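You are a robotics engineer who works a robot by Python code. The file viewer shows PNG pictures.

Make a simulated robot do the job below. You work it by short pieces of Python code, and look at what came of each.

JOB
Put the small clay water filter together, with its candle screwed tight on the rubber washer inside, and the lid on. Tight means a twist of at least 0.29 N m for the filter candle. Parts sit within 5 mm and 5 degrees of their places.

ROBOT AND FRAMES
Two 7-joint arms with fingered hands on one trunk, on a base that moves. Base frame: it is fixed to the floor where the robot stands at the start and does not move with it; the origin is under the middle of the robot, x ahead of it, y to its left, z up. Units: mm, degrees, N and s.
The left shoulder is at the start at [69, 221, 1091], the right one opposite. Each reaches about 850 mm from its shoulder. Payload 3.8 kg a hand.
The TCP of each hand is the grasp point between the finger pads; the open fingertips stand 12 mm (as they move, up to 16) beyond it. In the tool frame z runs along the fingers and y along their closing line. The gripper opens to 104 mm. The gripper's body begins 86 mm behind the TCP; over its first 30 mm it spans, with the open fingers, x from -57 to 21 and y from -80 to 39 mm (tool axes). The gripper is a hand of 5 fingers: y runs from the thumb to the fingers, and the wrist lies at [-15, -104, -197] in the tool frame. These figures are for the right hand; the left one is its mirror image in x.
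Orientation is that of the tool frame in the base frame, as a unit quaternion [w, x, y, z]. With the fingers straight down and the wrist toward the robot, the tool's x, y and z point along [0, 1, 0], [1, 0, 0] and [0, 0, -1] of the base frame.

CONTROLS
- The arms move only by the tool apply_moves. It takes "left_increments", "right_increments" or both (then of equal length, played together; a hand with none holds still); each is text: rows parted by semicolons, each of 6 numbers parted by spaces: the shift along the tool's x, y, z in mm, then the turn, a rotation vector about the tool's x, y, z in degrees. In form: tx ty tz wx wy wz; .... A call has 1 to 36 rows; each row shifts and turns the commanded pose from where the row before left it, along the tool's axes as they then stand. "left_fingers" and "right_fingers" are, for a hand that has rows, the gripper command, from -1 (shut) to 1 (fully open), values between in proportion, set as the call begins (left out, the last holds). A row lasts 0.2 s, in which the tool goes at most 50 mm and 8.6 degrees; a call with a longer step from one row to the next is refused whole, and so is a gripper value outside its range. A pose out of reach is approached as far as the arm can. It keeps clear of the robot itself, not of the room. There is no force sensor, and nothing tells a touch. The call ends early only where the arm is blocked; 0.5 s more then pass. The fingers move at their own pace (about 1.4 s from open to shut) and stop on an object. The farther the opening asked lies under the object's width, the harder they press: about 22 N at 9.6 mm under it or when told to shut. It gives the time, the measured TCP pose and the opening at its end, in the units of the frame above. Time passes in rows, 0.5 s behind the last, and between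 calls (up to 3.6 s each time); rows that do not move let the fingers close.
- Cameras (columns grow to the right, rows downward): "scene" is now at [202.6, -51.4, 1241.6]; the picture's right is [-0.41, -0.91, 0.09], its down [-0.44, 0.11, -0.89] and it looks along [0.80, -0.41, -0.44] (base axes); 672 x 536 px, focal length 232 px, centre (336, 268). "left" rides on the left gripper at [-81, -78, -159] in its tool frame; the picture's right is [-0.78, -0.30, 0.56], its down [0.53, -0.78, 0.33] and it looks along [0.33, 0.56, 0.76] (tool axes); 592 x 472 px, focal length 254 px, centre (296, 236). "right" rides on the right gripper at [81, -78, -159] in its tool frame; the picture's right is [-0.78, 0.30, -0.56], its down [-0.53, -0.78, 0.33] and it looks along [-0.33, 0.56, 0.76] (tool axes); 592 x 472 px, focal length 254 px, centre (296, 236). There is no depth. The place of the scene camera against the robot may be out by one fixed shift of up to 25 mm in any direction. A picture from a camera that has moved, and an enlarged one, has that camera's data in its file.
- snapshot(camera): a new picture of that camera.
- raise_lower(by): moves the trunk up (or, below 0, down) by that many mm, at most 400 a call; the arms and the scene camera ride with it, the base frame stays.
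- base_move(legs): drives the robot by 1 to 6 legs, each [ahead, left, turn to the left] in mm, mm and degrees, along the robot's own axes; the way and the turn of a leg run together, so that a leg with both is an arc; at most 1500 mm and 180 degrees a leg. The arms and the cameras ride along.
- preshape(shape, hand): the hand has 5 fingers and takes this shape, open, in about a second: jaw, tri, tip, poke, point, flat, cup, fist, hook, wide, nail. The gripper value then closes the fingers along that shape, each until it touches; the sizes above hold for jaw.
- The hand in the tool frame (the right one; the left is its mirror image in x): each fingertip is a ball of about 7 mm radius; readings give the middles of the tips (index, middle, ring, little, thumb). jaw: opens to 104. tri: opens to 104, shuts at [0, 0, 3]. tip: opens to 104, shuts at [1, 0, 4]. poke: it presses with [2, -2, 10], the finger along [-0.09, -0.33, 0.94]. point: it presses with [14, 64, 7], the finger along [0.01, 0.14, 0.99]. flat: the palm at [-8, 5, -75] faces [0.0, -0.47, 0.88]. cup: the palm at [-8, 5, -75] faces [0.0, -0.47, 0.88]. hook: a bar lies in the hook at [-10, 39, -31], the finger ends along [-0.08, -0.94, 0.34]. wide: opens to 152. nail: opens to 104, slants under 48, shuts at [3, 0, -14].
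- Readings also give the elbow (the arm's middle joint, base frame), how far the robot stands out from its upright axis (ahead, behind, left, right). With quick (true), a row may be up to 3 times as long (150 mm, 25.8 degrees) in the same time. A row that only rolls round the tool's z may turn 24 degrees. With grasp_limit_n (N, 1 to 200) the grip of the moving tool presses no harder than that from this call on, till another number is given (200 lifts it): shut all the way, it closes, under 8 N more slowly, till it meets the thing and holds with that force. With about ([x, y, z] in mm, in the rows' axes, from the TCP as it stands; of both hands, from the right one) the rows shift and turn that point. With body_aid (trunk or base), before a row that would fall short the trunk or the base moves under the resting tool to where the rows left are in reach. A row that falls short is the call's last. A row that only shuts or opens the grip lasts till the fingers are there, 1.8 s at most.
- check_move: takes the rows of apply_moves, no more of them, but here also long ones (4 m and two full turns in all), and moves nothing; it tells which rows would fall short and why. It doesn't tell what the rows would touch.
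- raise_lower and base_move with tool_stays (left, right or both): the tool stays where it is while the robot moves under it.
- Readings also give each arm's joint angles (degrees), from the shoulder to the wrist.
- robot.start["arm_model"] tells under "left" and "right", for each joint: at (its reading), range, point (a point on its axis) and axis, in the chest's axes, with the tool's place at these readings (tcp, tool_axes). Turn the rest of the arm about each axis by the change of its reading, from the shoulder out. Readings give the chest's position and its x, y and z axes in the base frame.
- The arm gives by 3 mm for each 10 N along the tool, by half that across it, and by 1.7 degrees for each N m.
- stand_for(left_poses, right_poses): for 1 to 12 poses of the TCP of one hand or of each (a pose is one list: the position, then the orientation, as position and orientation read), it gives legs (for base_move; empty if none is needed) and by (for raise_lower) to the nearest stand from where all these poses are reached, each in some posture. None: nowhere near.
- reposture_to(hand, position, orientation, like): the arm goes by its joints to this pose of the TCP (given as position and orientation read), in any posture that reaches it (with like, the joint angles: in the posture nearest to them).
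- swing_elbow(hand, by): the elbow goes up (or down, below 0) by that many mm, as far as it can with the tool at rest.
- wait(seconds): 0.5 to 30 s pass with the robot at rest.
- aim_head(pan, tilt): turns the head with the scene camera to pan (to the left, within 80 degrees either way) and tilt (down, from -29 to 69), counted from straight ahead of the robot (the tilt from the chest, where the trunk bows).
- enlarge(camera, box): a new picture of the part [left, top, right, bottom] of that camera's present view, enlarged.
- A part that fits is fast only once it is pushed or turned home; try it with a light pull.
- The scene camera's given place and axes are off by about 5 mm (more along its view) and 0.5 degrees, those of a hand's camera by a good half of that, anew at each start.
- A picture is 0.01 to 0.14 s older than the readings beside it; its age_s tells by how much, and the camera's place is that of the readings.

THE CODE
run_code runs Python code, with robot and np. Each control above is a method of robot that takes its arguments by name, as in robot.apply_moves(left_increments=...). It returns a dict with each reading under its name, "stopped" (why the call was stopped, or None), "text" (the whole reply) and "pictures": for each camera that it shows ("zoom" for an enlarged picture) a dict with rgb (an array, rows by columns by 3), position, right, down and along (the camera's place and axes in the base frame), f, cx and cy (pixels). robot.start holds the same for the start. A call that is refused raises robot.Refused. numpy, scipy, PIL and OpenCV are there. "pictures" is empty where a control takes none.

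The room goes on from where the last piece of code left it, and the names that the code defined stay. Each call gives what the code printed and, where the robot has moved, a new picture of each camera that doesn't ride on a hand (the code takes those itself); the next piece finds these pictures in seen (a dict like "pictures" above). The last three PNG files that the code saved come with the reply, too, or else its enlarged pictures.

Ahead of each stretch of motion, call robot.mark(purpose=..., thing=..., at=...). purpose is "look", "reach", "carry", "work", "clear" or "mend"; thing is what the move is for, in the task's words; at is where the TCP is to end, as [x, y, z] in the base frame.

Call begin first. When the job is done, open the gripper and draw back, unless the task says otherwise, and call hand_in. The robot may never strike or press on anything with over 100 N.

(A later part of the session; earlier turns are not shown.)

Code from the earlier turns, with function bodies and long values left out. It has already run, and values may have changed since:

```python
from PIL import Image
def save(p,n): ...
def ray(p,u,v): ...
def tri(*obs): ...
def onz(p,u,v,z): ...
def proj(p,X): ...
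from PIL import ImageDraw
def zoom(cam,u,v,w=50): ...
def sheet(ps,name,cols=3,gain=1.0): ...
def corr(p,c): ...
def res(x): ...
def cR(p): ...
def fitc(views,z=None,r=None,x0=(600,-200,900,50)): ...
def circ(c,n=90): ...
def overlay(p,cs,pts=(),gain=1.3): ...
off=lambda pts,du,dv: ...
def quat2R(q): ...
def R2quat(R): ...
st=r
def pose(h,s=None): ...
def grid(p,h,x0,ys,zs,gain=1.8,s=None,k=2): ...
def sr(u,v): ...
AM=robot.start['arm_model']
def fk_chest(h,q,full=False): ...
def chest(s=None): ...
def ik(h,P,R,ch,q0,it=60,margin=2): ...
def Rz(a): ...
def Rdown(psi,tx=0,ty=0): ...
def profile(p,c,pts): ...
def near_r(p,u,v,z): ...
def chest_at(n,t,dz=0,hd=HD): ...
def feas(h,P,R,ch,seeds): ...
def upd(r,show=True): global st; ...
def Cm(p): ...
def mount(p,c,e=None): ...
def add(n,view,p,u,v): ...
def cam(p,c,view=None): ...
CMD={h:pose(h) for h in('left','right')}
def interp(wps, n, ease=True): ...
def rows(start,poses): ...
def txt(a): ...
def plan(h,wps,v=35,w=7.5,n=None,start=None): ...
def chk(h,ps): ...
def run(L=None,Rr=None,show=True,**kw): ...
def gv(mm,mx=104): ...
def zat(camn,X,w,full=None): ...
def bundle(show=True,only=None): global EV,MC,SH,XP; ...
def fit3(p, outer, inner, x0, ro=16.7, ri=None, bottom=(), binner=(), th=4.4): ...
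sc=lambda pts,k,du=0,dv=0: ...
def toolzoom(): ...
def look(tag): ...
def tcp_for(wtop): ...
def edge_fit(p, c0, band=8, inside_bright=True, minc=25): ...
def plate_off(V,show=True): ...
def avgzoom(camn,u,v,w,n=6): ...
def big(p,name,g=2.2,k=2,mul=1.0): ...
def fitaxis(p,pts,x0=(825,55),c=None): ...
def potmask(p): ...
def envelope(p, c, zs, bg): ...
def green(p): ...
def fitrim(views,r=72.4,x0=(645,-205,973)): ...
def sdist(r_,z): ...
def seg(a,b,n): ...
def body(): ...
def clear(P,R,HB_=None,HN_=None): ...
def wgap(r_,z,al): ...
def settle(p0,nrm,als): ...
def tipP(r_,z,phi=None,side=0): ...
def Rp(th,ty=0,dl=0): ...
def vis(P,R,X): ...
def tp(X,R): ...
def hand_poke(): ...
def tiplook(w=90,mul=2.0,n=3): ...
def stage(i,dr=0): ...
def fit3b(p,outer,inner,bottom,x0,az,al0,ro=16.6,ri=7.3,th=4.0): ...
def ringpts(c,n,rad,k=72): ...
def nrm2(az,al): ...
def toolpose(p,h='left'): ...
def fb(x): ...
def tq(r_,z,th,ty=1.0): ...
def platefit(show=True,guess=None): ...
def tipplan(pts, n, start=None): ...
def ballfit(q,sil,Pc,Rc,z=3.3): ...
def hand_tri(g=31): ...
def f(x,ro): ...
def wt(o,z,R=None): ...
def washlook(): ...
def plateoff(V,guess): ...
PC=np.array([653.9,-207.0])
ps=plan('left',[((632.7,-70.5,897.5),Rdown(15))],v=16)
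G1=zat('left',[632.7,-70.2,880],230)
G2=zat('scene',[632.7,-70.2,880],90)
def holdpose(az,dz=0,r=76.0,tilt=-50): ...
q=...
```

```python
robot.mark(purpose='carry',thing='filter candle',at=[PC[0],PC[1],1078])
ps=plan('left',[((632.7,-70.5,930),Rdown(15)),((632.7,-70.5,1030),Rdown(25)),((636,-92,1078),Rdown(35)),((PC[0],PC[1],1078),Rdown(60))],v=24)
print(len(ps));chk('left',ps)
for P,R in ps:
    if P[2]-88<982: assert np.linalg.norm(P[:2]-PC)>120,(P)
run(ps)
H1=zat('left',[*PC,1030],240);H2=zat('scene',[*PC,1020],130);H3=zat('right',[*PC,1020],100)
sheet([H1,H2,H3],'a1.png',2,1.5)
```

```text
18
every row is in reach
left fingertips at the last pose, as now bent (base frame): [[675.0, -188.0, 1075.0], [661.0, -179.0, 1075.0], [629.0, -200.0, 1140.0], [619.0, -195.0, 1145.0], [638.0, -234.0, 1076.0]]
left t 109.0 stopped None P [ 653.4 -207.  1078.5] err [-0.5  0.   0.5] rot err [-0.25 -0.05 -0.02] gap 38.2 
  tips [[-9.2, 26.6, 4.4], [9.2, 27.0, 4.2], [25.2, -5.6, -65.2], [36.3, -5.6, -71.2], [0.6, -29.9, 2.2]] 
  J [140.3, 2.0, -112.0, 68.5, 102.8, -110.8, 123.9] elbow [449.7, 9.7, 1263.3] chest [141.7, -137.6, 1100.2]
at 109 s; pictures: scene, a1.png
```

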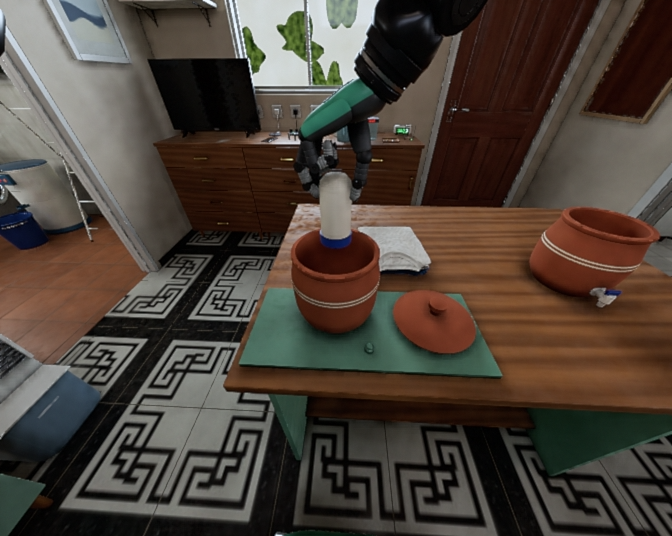

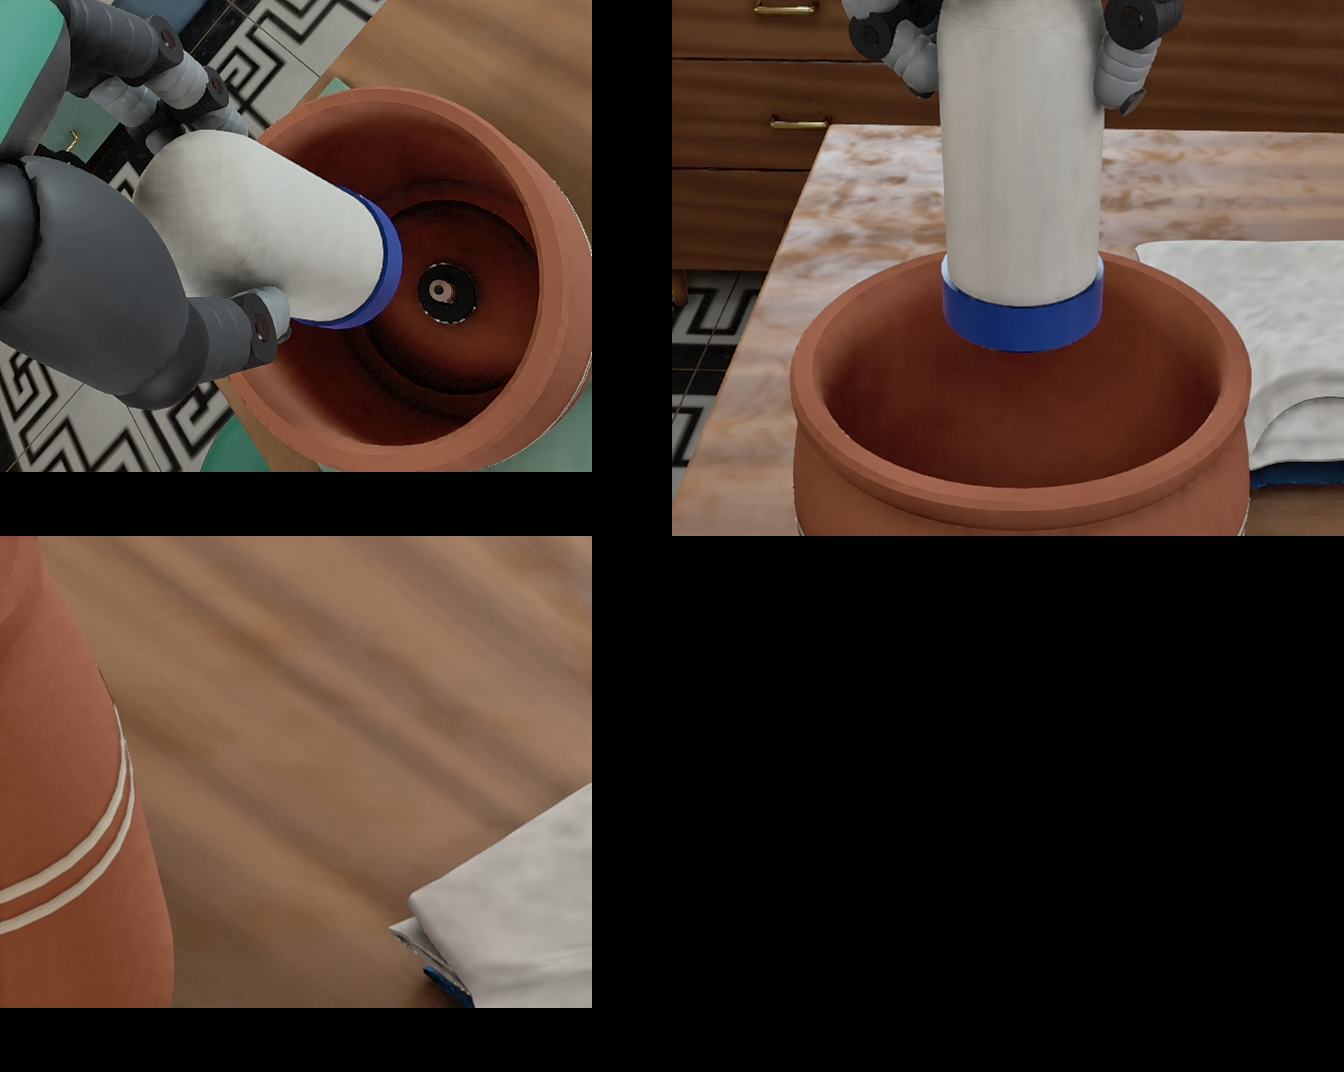

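```python
RF=robot.snapshot(camera='right')['pictures']['right']
big(RF,'a1.png',1.4,2)
H4=zat('left',[*PC,1010],120);H5=zat('scene',[*PC,1035],100);H6=zat('left',[*PC,830],40)
big(H4,'a2.png',1.5,2);big(H5,'a3.png',1.3,2)
```

```text
at 109 s; pictures: a1.png, a2.png, a3.png
```

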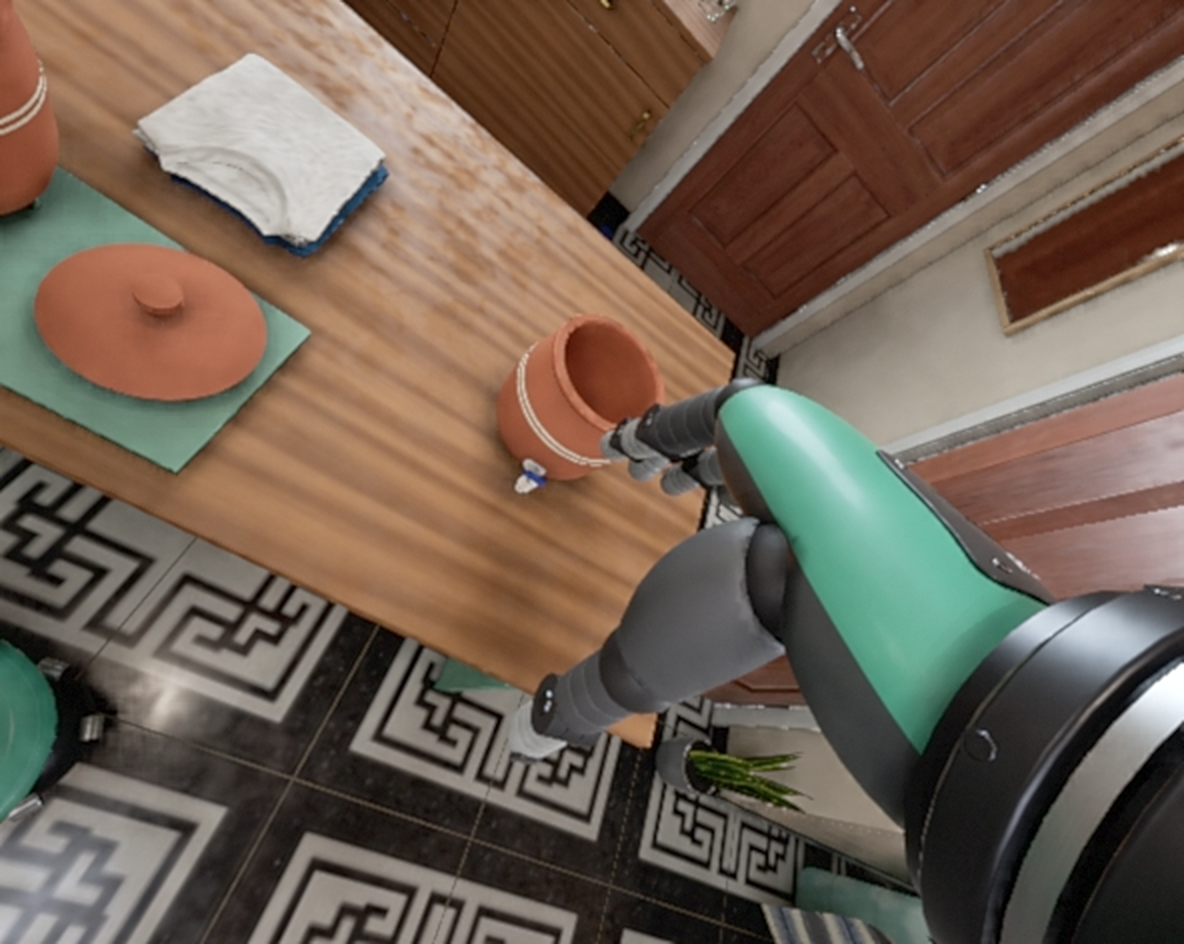

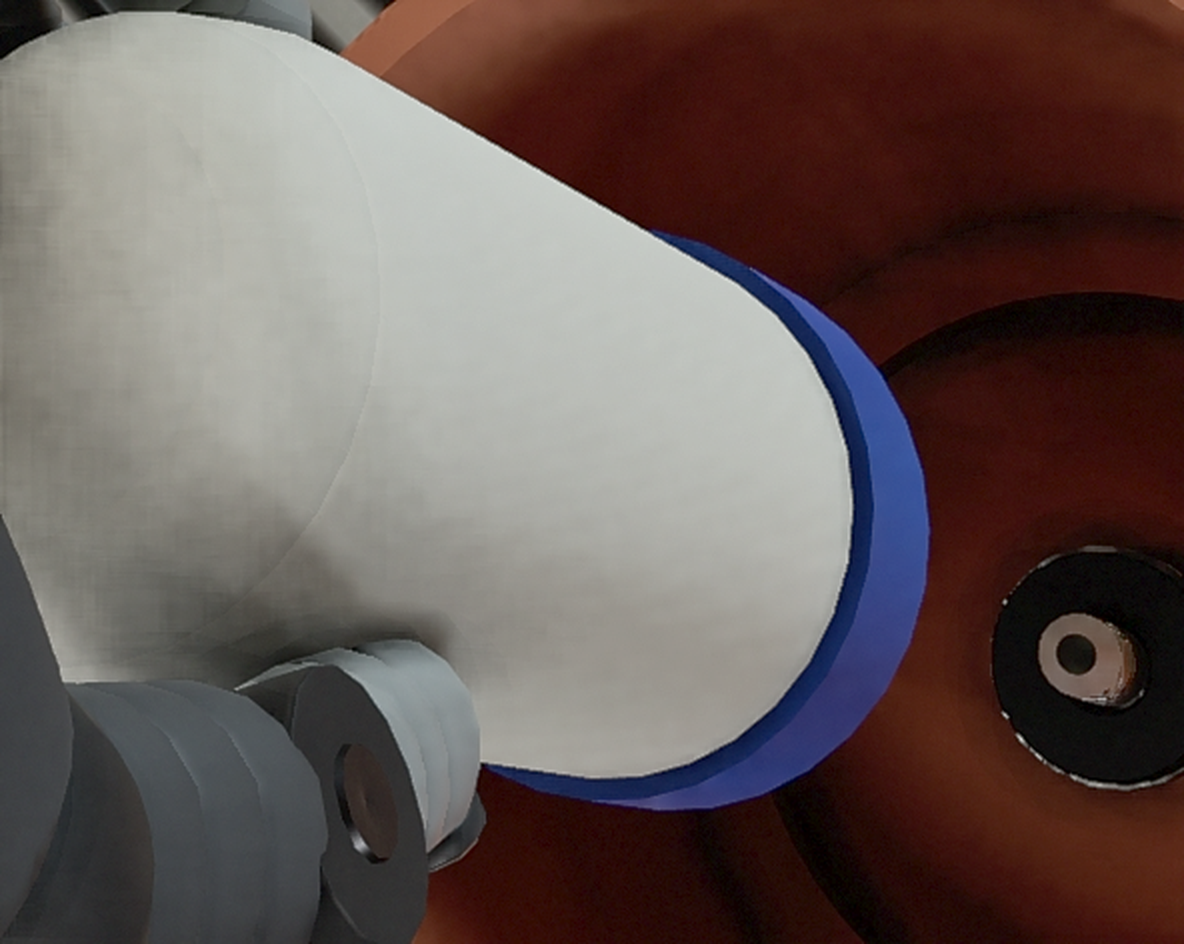

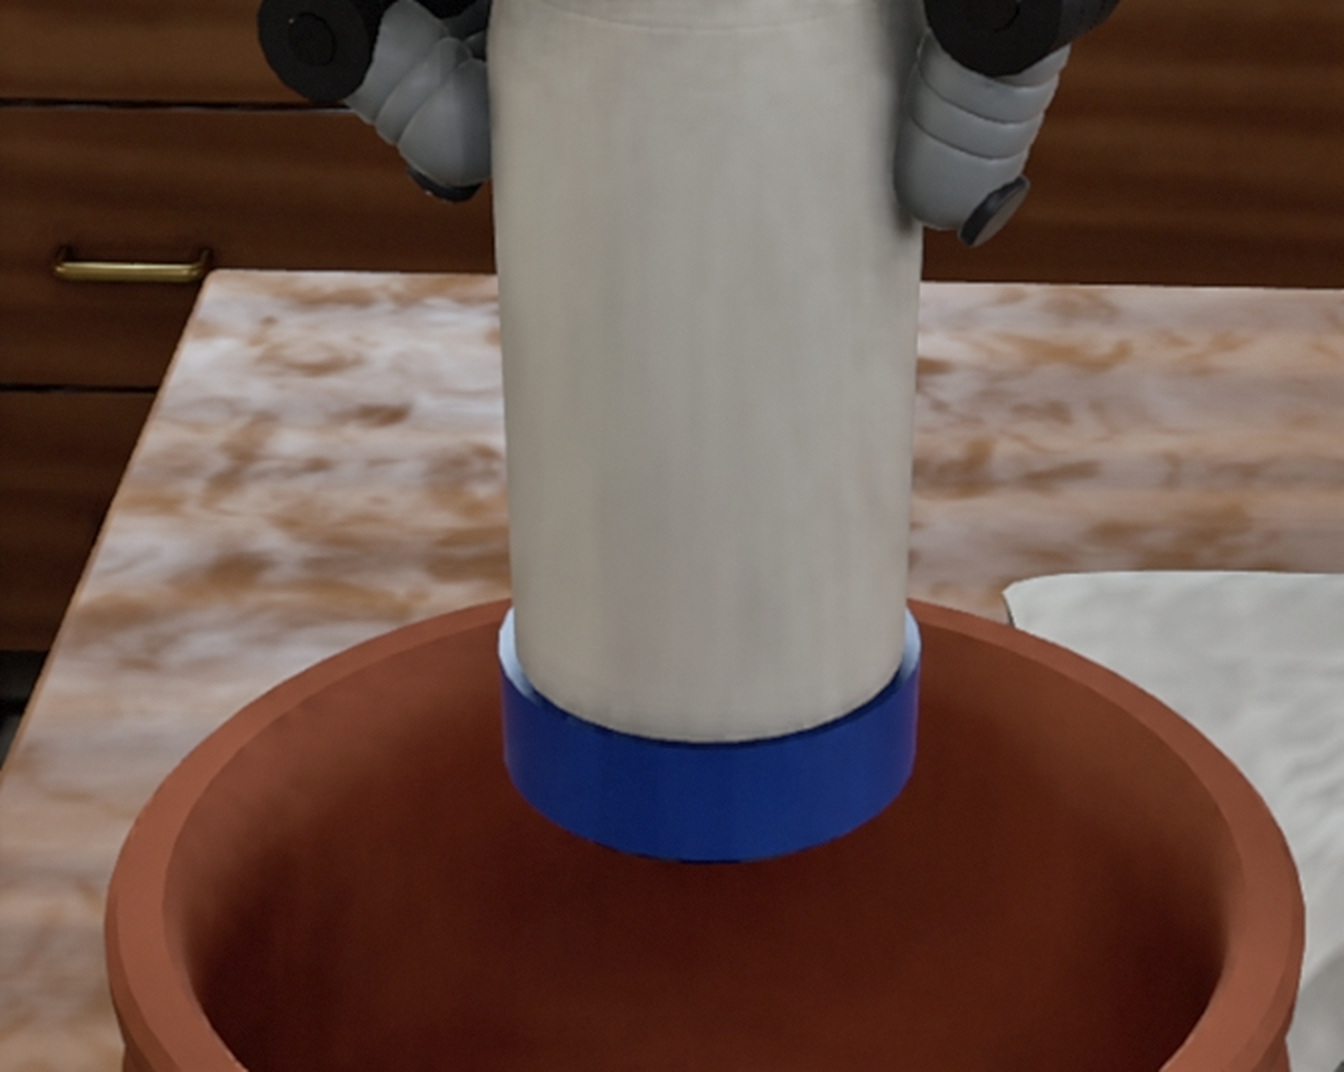

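```python
cL=cam(H4,'L');cS=cam(H5,'S','S2');TP,TR=toolpose(H4);print('tool',TP.round(1))
shL=sc([(280,65),(345,140),(378,240),(372,380),(345,465),(295,545),(225,610)],2)
wbL=sc([(745,290),(800,345),(835,410),(853,490),(845,580),(815,655),(765,715),(700,760),(620,778),(550,774)],2)
bbL=sc([(830,320),(880,372),(915,445),(930,530),(920,620),(885,700),(830,760),(775,793),(700,810)],2)
shS=sc([(560,15),(640,27),(710,31),(790,24)],2)
wbS=sc([(520,668),(560,706),(620,732),(710,743),(800,728),(865,702),(903,660)],2)
bbS=sc([(505,765),(530,806),(600,843),(710,862),(820,843),(890,803),(913,765)],2)
for n,a,b,x0 in(('sh',shL,shS,(*PC,1095,23.6)),('wb',wbL,wbS,(*PC,1007,25.5)),('bb',bbL,bbS,(*PC,991,27))):
    f=fitc([(cL,a),(cS,b)],x0=x0);print(n,f,'tool',(TR.T@(f[0][:3]-TP)).round(1),'L only',fitc([(cL,a)],z=x0[2],x0=x0),'S only',fitc([(cS,b)],z=x0[2],x0=x0))
print('stub top',onz(cL,1076/2,654/2,840.9).round(1))
print('washer',fitc([(cL,sc([(1100,547),(1040,563),(1003,603),(992,660),(1005,716),(1045,762),(1090,783),(1130,788),(1170,780)],2))],z=824,x0=(*PC,824,18)))
LR1=zoom('right',291,196,110);LS1=zoom('scene',596,252,150)
big(LR1,'a1.png',1.3,2);big(LS1,'a2.png',1.3,2);big(H6,'a3.png',2,1)
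```

```text
tool [ 653.8 -206.1 1079.4]
sh (array([ 653.6, -207. , 1094.9,   22.5]), np.float64(0.45)) tool [ -0.3  -1.  -15.5] L only (array([ 653.9, -207.6, 1095. ,   22. ]), np.float64(0.08)) S only (array([ 657.3, -207.9, 1095. ,   26.4]), np.float64(0.22))
wb (array([ 652.7, -207.1, 1008.8,   24.5]), np.float64(1.25)) tool [ 0.6 -1.4 70.6] L only (array([ 652.5, -205.2, 1007. ,   25.2]), np.float64(0.16)) S only (array([ 656.4, -208.2, 1007. ,   25.4]), np.float64(0.43))
bb (array([ 652.5, -207.1,  992.6,   26.5]), np.float64(0.96)) tool [ 0.8 -1.4 86.8] L only (array([ 652.4, -205.6,  991. ,   27. ]), np.float64(0.13)) S only (array([ 655.7, -208. ,  991. ,   27.3]), np.float64(0.28))
stub top [ 654.1 -205.2  840.9]
washer (array([ 654.2, -205.5,  824. ,   17.7]), np.float64(0.23))
at 109 s; pictures: a1.png, a2.png, a3.png
```

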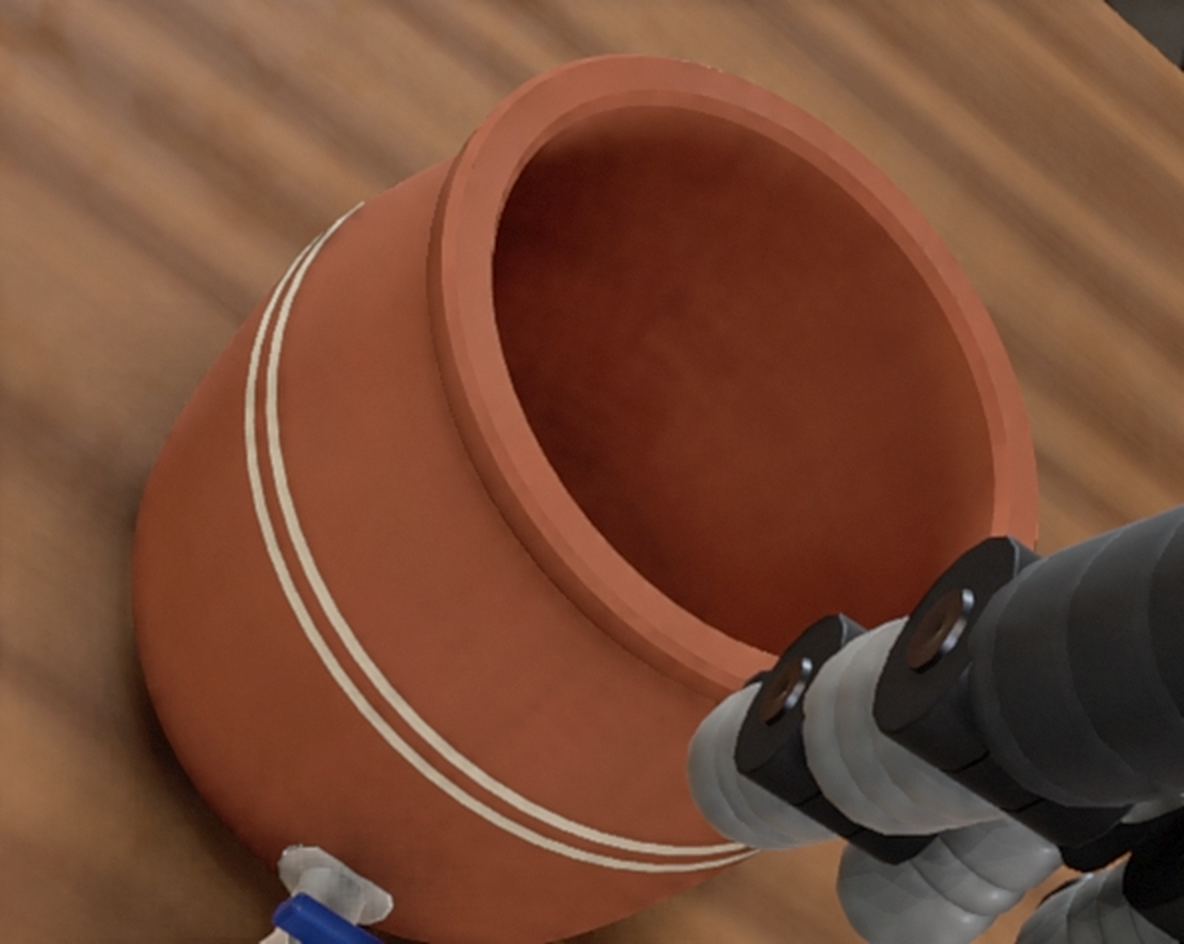

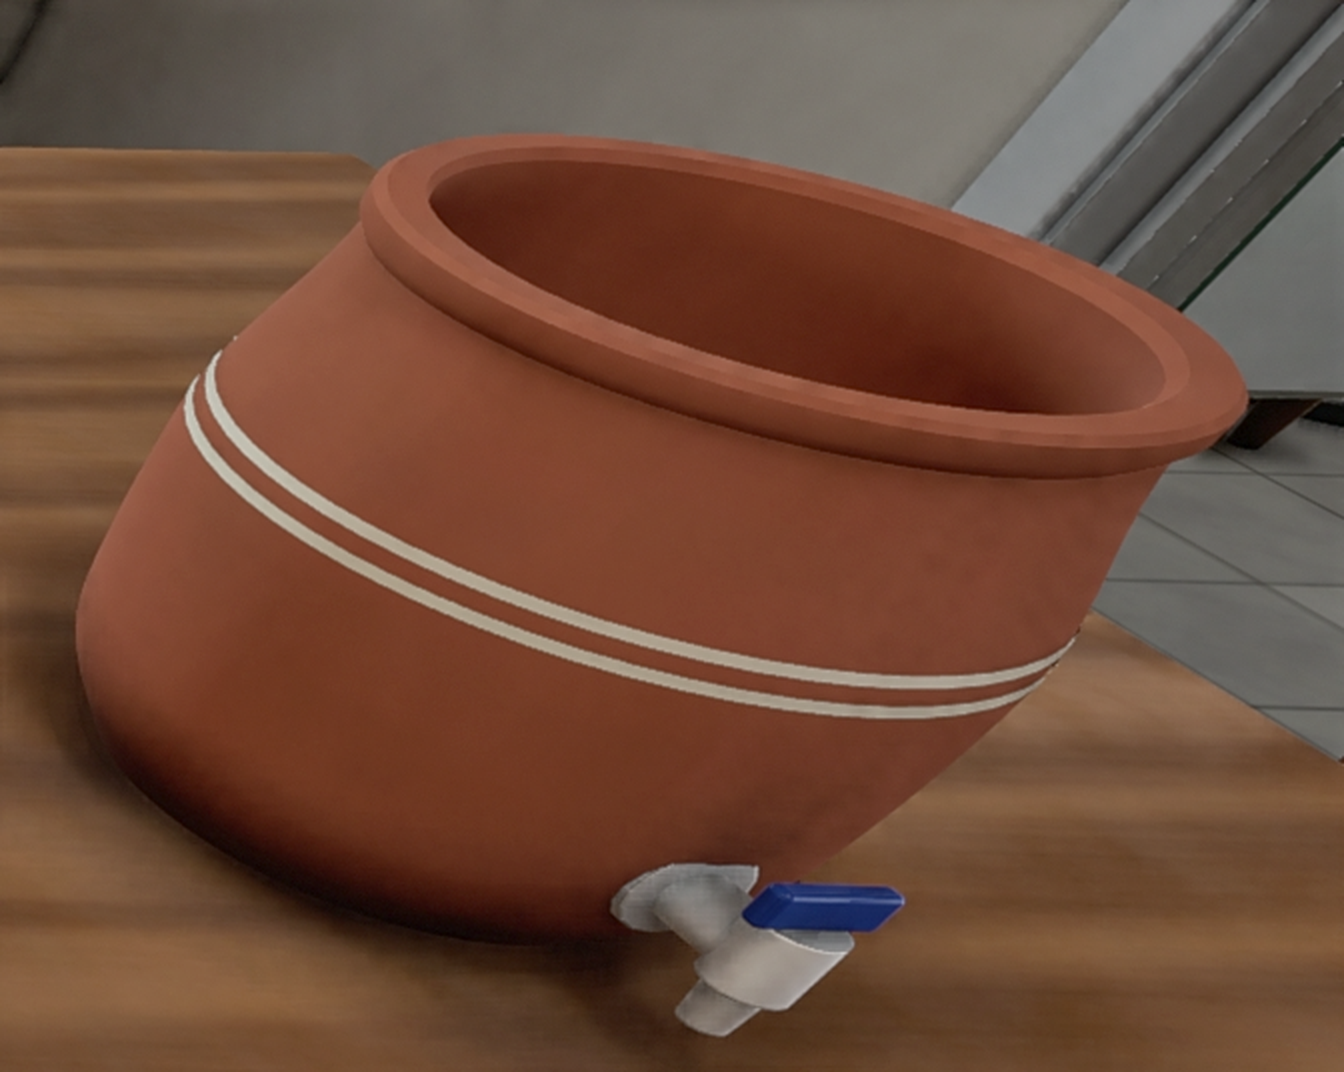

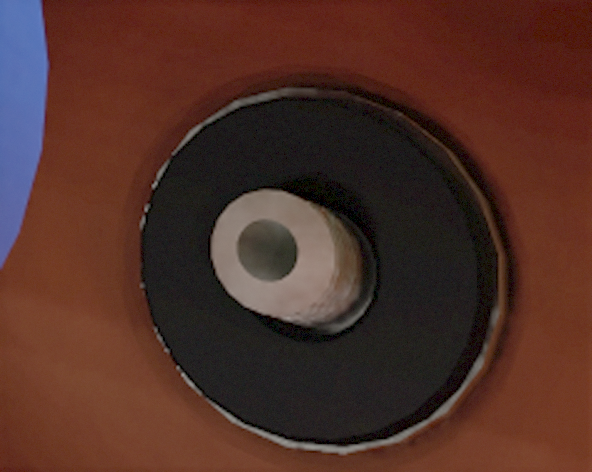

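```python
cR=cam(LR1,'R');cS=cam(LS1,'S','S2')
inR=sc([(493,280),(505,360),(540,450),(590,535),(660,598),(720,632),(560,110),(650,90),(740,108),(830,160),(920,255),(985,370),(1008,470)],2)
inS=sc([(440,165),(540,148),(650,155),(800,185),(950,228),(1080,285),(1160,335),(1187,370),(470,252),(560,298),(700,350),(850,392),(1000,412),(1100,414)],2)
ouR=sc([(457,230),(458,290),(475,380),(510,465),(560,545),(620,607),(690,655),(640,55),(720,70),(800,107),(880,172),(950,255),(1005,355)],2)
ouS=sc([(385,200),(420,245),(500,292),(600,335),(750,385),(900,422),(1050,432),(1150,425),(520,134),(650,142),(800,170),(950,212)],2)
stR=sc([(300,270),(277,345),(272,410),(285,490),(320,590),(380,685),(470,770),(570,825),(680,851)],2)
stS=sc([(210,380),(235,435),(300,490),(400,550),(520,600),(660,648),(800,677),(920,683),(1020,671)],2)
LF={}
for n,a,b in(('in',inR,inS),('out',ouR,ouS),('stripe',stR,stS)):
    LF[n]=fitc([(cR,a),(cS,b)],x0=(655,-812,970 if n!='stripe' else 900,70));print(n,LF[n])
sheet([overlay(cR,[LF[n][0] for n in LF]),overlay(cS,[LF[n][0] for n in LF])],'a1.png',2,1)
```

```text
in (array([ 676.4, -810. ,  969.1,   67.2]), np.float64(2.4))
out (array([ 676.5, -810.1,  969.1,   76.3]), np.float64(3.49))
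stripe (array([ 676.5, -811.3,  908.2,   85.7]), np.float64(1.07))
at 109 s; pictures: a1.png
```

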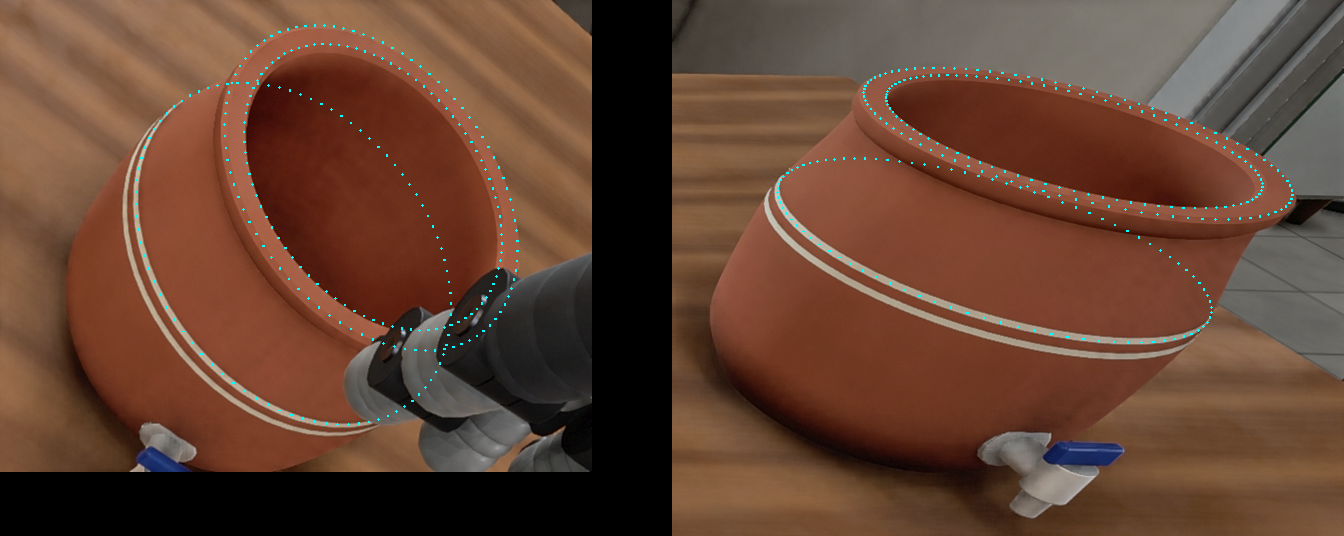

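```python
AZ=-120
Ph,Rh=holdpose(AZ,dz=12)
robot.mark(purpose='reach',thing='upper pot',at=list(holdpose(AZ,dz=-4)[0].round(0)))
ps=plan('right',[((530,-410,1010),Rdown(45,-40)),(Ph,Rh)],v=36,w=7)
print(len(ps),Ph.round(1));chk('right',ps)
tips=np.array([[6.2,57.7,2.9],[-10.9,58.7,4.4],[-27.9,58.9,-.5],[-43.3,56.7,-19.4],[0,-60,2.3]])
for P,R in ps[-8:]:
    X=P+tips@R.T;print(P.round(0),(sdist(np.linalg.norm(X[:,:2]-PC,axis=1),X[:,2])-7.2).round(0),X[4].round(0))
```

```text
17 [ 593.8 -306.5  951. ]
every row is in reach
right fingertips at the last pose, as now bent (base frame): [[608.0, -270.0, 993.0], [623.0, -278.0, 993.0], [636.0, -289.0, 996.0], [641.0, -310.0, 1007.0], [575.0, -339.0, 904.0]]
[ 499. -460. 1042.] [189. 194. 205. 229. 256.] [ 458. -486. 1007.]
[ 514. -435. 1026.] [157. 161. 172. 195. 224.] [ 478. -464.  988.]
[ 530. -410. 1010.] [126. 128. 138. 161. 193.] [ 499. -441.  969.]
[ 546. -384.  994.] [ 95.  96. 105. 128. 159.] [ 518. -416.  952.]
[ 562. -359.  980.] [ 64.  65.  73.  96. 126.] [ 537. -391.  935.]
[ 578. -333.  965.] [35. 34. 42. 64. 93.] [ 556. -365.  919.]
[ 588. -315.  956.] [18. 17. 23. 44. 71.] [ 569. -347.  909.]
[ 594. -306.  951.] [12. 12. 16. 34. 60.] [ 575. -338.  904.]
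at 109 s; pictures: scene
```

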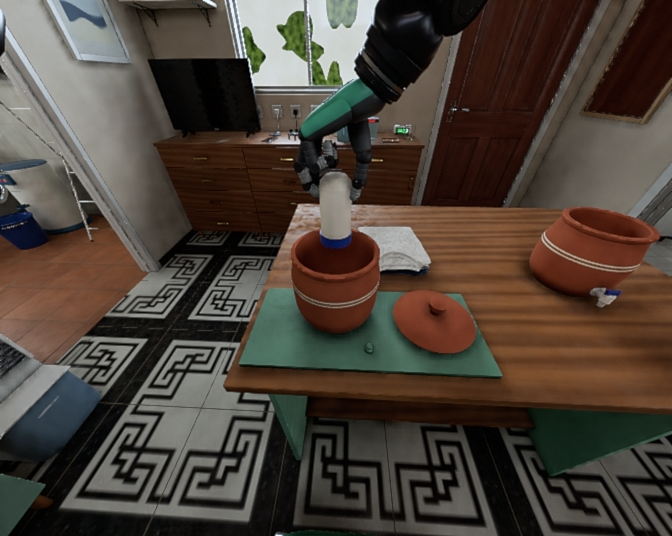

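```python
run(Rr=ps)
tipw=Ph+Rh@np.array([-2.35,58.2,3.65])
K1=zat('right',tipw+[0,0,-10],200);K2=zat('scene',tipw+[0,0,-10],90);K3=zat('left',tipw+[0,0,-10],130);K4=robot.snapshot(camera='right')['pictures']['right']
rim=[(*PC,974,72.4),(*PC,974,78.4)]
sheet([overlay(cam(K1,'R'),rim),overlay(cam(K2,'S','S2'),rim),overlay(cam(K3,'L'),rim),K4],'a1.png',2,1.1)
```

```text
right t 113.7 stopped None P [ 594.1 -308.   950.2] err [ 0.3 -1.5 -0.8] rot err [-0.03  0.07 -0.01] gap 103.8 
  tips [[6.2, 57.7, 2.9], [-10.9, 58.7, 4.4], [-27.9, 58.9, -0.5], [-43.3, 56.7, -19.4], [-0.1, -59.8, 2.3]] 
  J [26.1, 22.6, -0.7, 112.2, 96.5, -67.5, -50.9] elbow [211.5, -489.9, 834.9] chest [142.6, -139.6, 1098.0]
at 114 s; pictures: scene, a1.png
```

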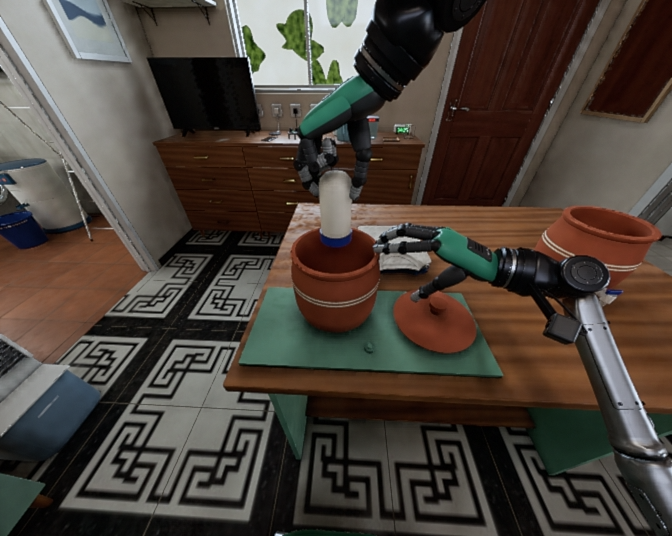

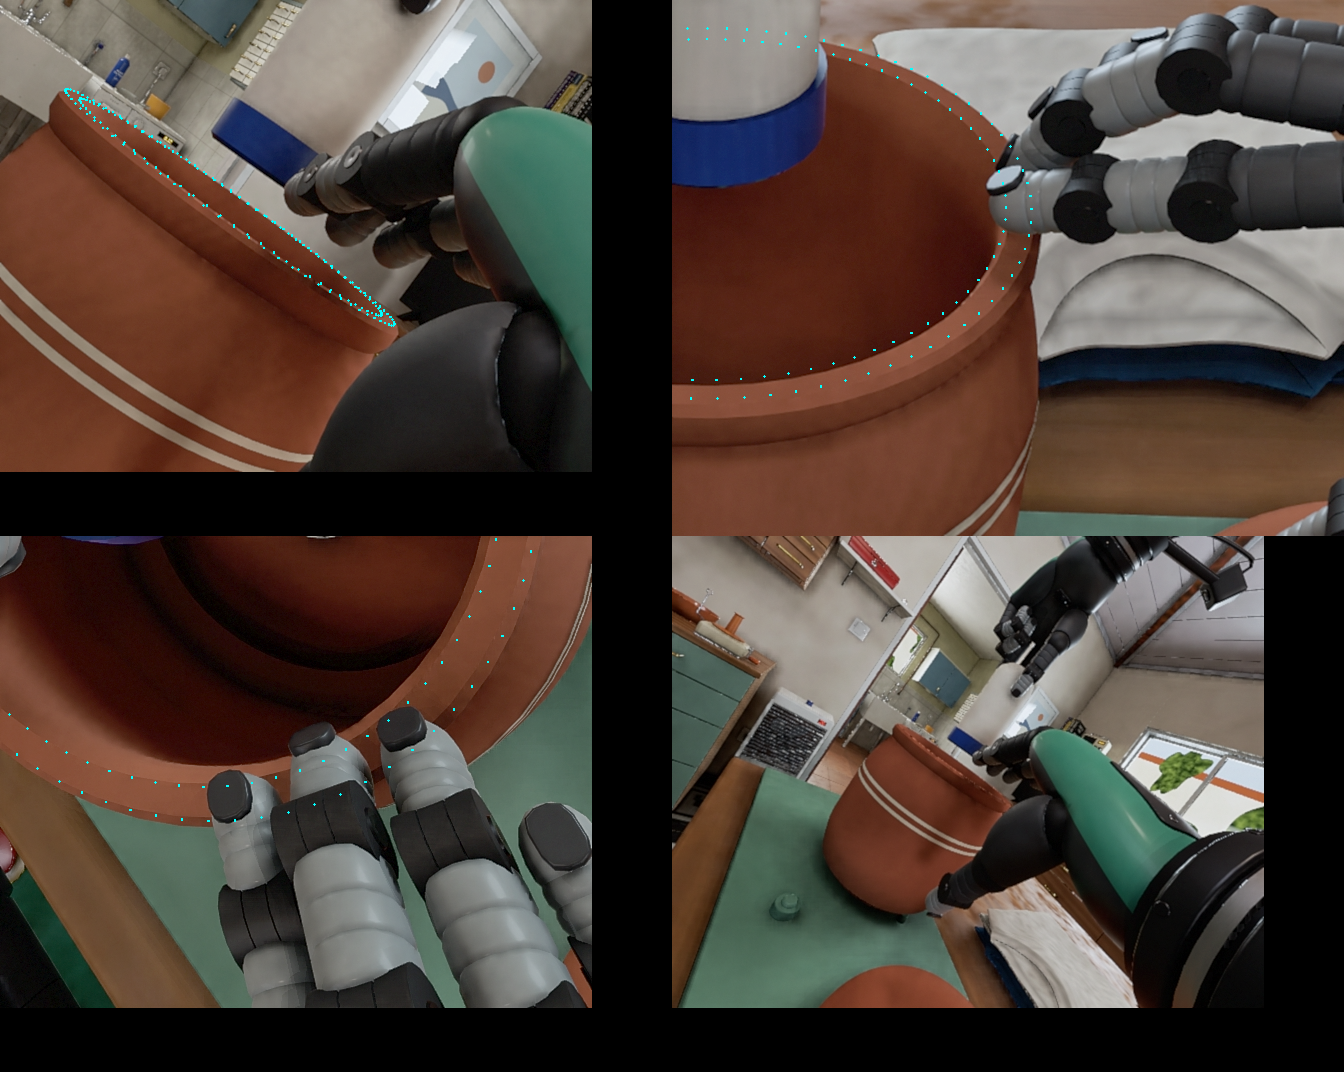

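```python
TPr,TRr=toolpose(K1,'right');print(TPr.round(1))
X=TPr+np.array(st['right_fingertips'])@TRr.T
print(X.round(1),np.linalg.norm(X[:,:2]-PC,axis=1).round(1))
def balls(p,X,r=7.2,gain=1.2):
    a=np.clip(255*(p['rgb']/255.)**(1/gain),0,255).astype(np.uint8);im=Image.fromarray(a);d=ImageDraw.Draw(im)
    for P in X:
        u,v=proj(p,P)[0];k=r*p['f']/((P-p['position'])@p['along']);d.ellipse([u-k,v-k,u+k,v+k],outline=(255,255,0))
    q=dict(p);q['rgb']=np.array(im);return q
sheet([balls(overlay(cam(k,c,v),rim,gain=1),X[:4]) for k,c,v in((K1,'R',None),(K2,'S','S2'),(K3,'L',None))],'a1.png',2,1)
print(K2['position'],H5['position'],K2['along'],H5['along'])
```

```text
[ 593.4 -307.3  951.3]
[[ 607.8 -270.1  993.5]
 [ 623.5 -277.1  993.2]
 [ 636.5 -288.7  996.5]
 [ 641.9 -310.2 1007. ]
 [ 575.  -339.2  904.1]] [ 78.1  76.4  83.6 103.9 154. ]
[ 315.6 -165.8 1216.2] [ 314.7 -165.8 1218. ] [ 0.7712 -0.1003 -0.6287] [ 0.7725 -0.1004 -0.6271]
at 114 s; pictures: a1.png
```

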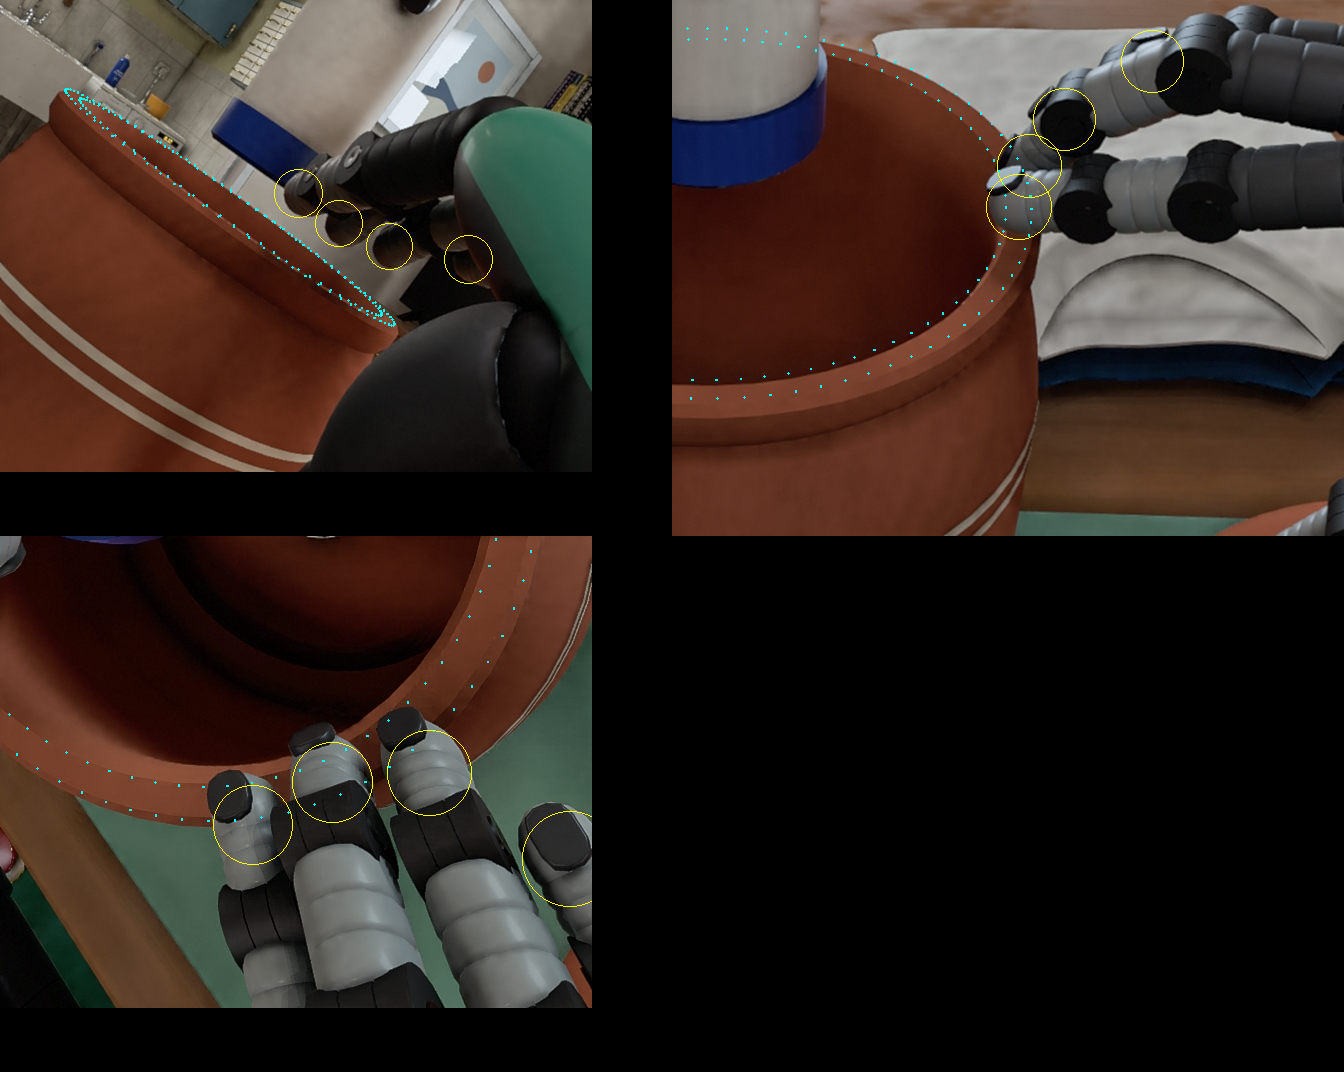

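```python
Pp,_=holdpose(AZ,dz=-4)
robot.mark(purpose='work',thing='hold the upper pot',at=list(Pp.round(0)))
ps=plan('right',[(Pp,Rh)],n=5);run(Rr=ps)
K1=zat('right',tipw+[0,0,-16],120);K2=zat('scene',tipw+[0,0,-16],90);K3=zat('left',tipw+[0,0,-16],130);K4=zat('left',[*PC,900],110)
TPr,TRr=toolpose(K1,'right');X=TPr+np.array(st['right_fingertips'])@TRr.T;print(X.round(1))
sheet([overlay(cam(K1,'R'),rim),overlay(cam(K2,'S','S2'),rim),overlay(cam(K3,'L'),rim),K4],'a1.png',2,1.1)
```

```text
right t 115.0 stopped None P [ 592.5 -308.9  935.1] err [-1.3 -2.4  0.1] rot err [0.13 0.09 0.12] gap 103.9 
  tips [[6.1, 58.9, 3.9], [-11.0, 59.9, 3.8], [-27.9, 58.9, -0.5], [-43.3, 56.7, -19.4], [-0.1, -59.8, 2.3]] 
  J [24.4, 22.1, -0.6, 111.3, 96.9, -67.5, -53.6] elbow [201.3, -487.8, 833.2] chest [142.4, -139.5, 1098.0]
[[ 608.8 -269.9  978.7]
 [ 623.9 -277.9  979.5]
 [ 636.5 -289.8  981.5]
 [ 641.9 -311.2  992. ]
 [ 575.1 -340.3  889. ]]
at 115 s; pictures: scene, a1.png
```

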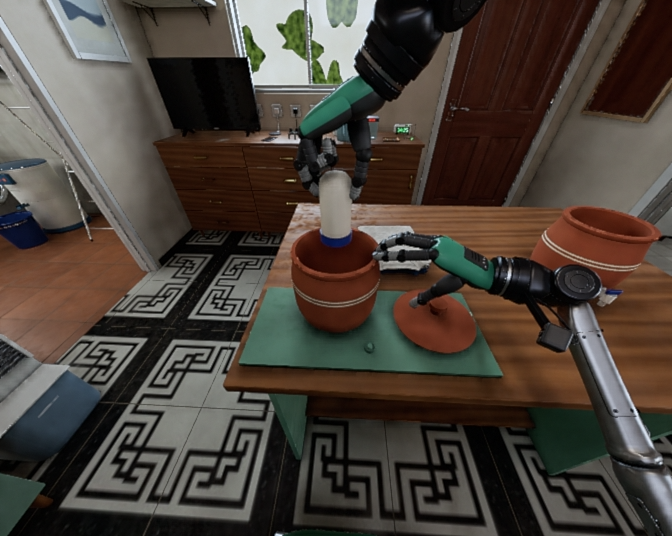

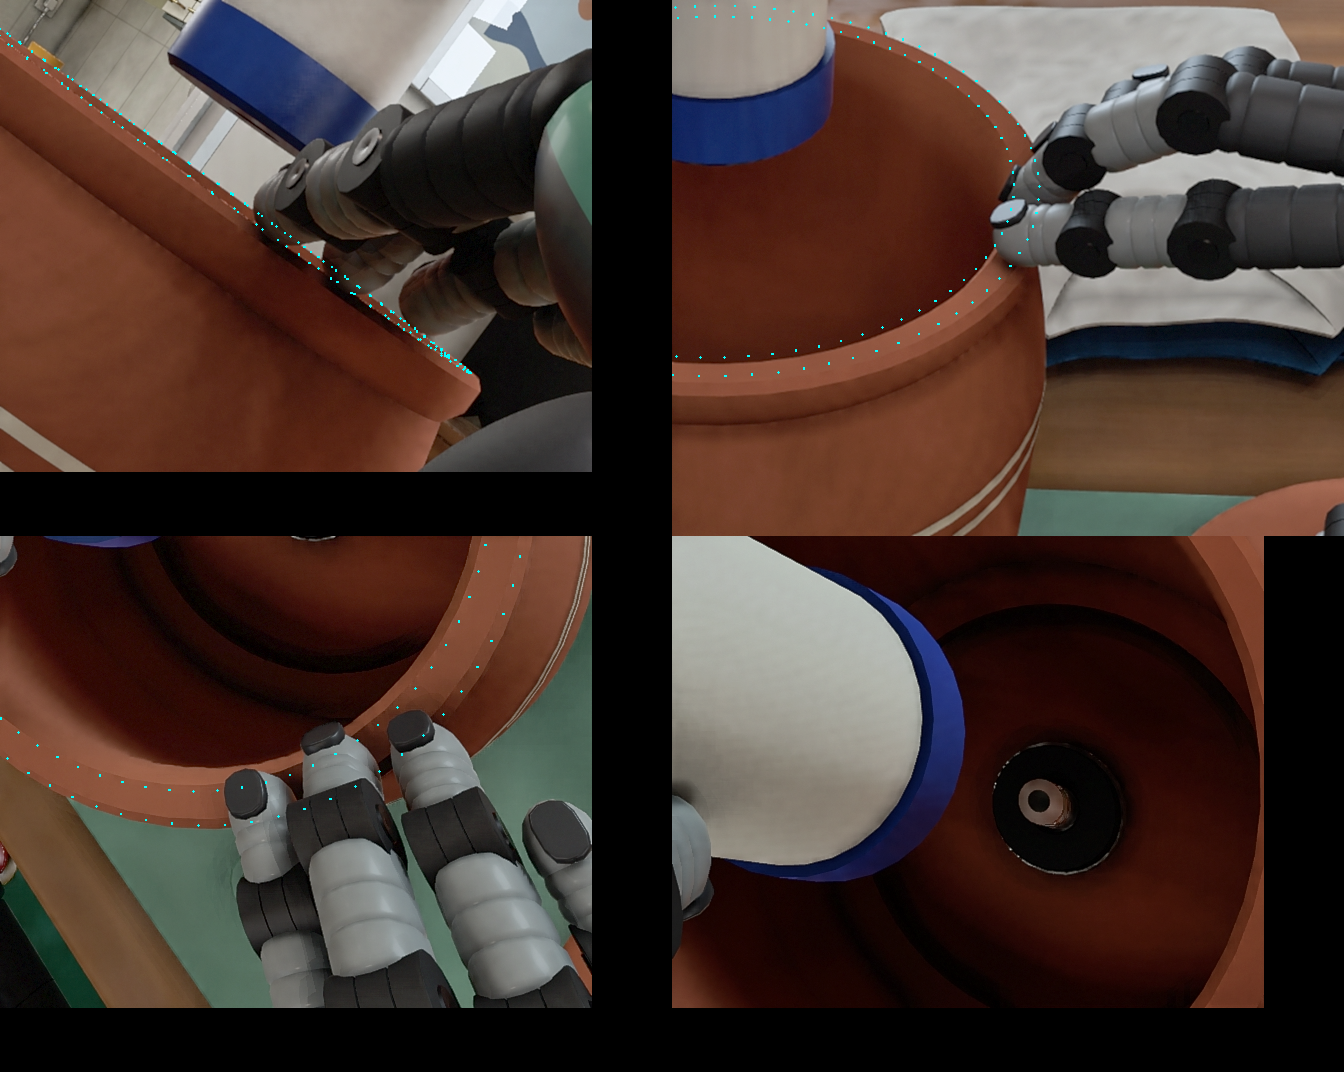

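```python
robot.mark(purpose='carry',thing='filter candle',at=[655.3,-206.2,925])
psL=plan('left',[((655.3,-206.2,1040),Rdown(60)),((655.3,-206.2,936),Rdown(60))],v=18)
psR=plan('right',[(holdpose(AZ,dz=-7)[0],Rh)],n=4)
print(robot.check_move(left_increments=txt(rows(CMD['left'],psL)))['text'])
run(psL,psR)
M1=zat('left',[*PC,900],300);M2=zat('scene',[*PC,980],130);M3=zat('right',[*PC,1000],260);M4=zat('left',[*PC,860],110)
sheet([overlay(cam(M1,'L'),rim),M2,M3,M4],'a1.png',2,1.3)
```

```text
every row is in reach
left fingertips at the last pose, as now bent (base frame): [[676.0, -188.0, 933.0], [662.0, -179.0, 933.0], [632.0, -197.0, 1003.0], [620.0, -193.0, 1008.0], [640.0, -233.0, 934.0]]
left t 117.5 stopped None P [ 655.1 -205.9  936. ] err [-0.2  0.3 -0. ] rot err [-0.28 -0.16 -0.13] gap 38.0 
  tips [[-9.5, 25.9, 3.7], [8.0, 26.5, 4.2], [25.7, -4.8, -66.5], [36.3, -5.6, -71.2], [-0.8, -30.9, 2.7]] 
  J [130.4, 2.8, -119.2, 79.1, 99.1, -98.3, 136.2] elbow [479.1, 13.5, 1220.5] chest [141.0, -138.6, 1101.8]
right t 117.5 stopped None P [ 592.9 -307.5  934.2] err [-0.9 -1.   2.2] rot err [ 0.44 -0.32 -0.04] gap 103.9 
  tips [[6.1, 58.9, 3.9], [-11.6, 59.1, 3.7], [-27.9, 58.9, -0.5], [-43.3, 56.7, -19.4], [-0.1, -59.8, 2.3]] 
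  J [23.9, 21.6, -0.5, 110.7, 97.3, -67.3, -54.9] elbow [202.6, -482.9, 835.0] chest [141.0, -138.6, 1101.8]
at 117 s; pictures: scene, a1.png
```

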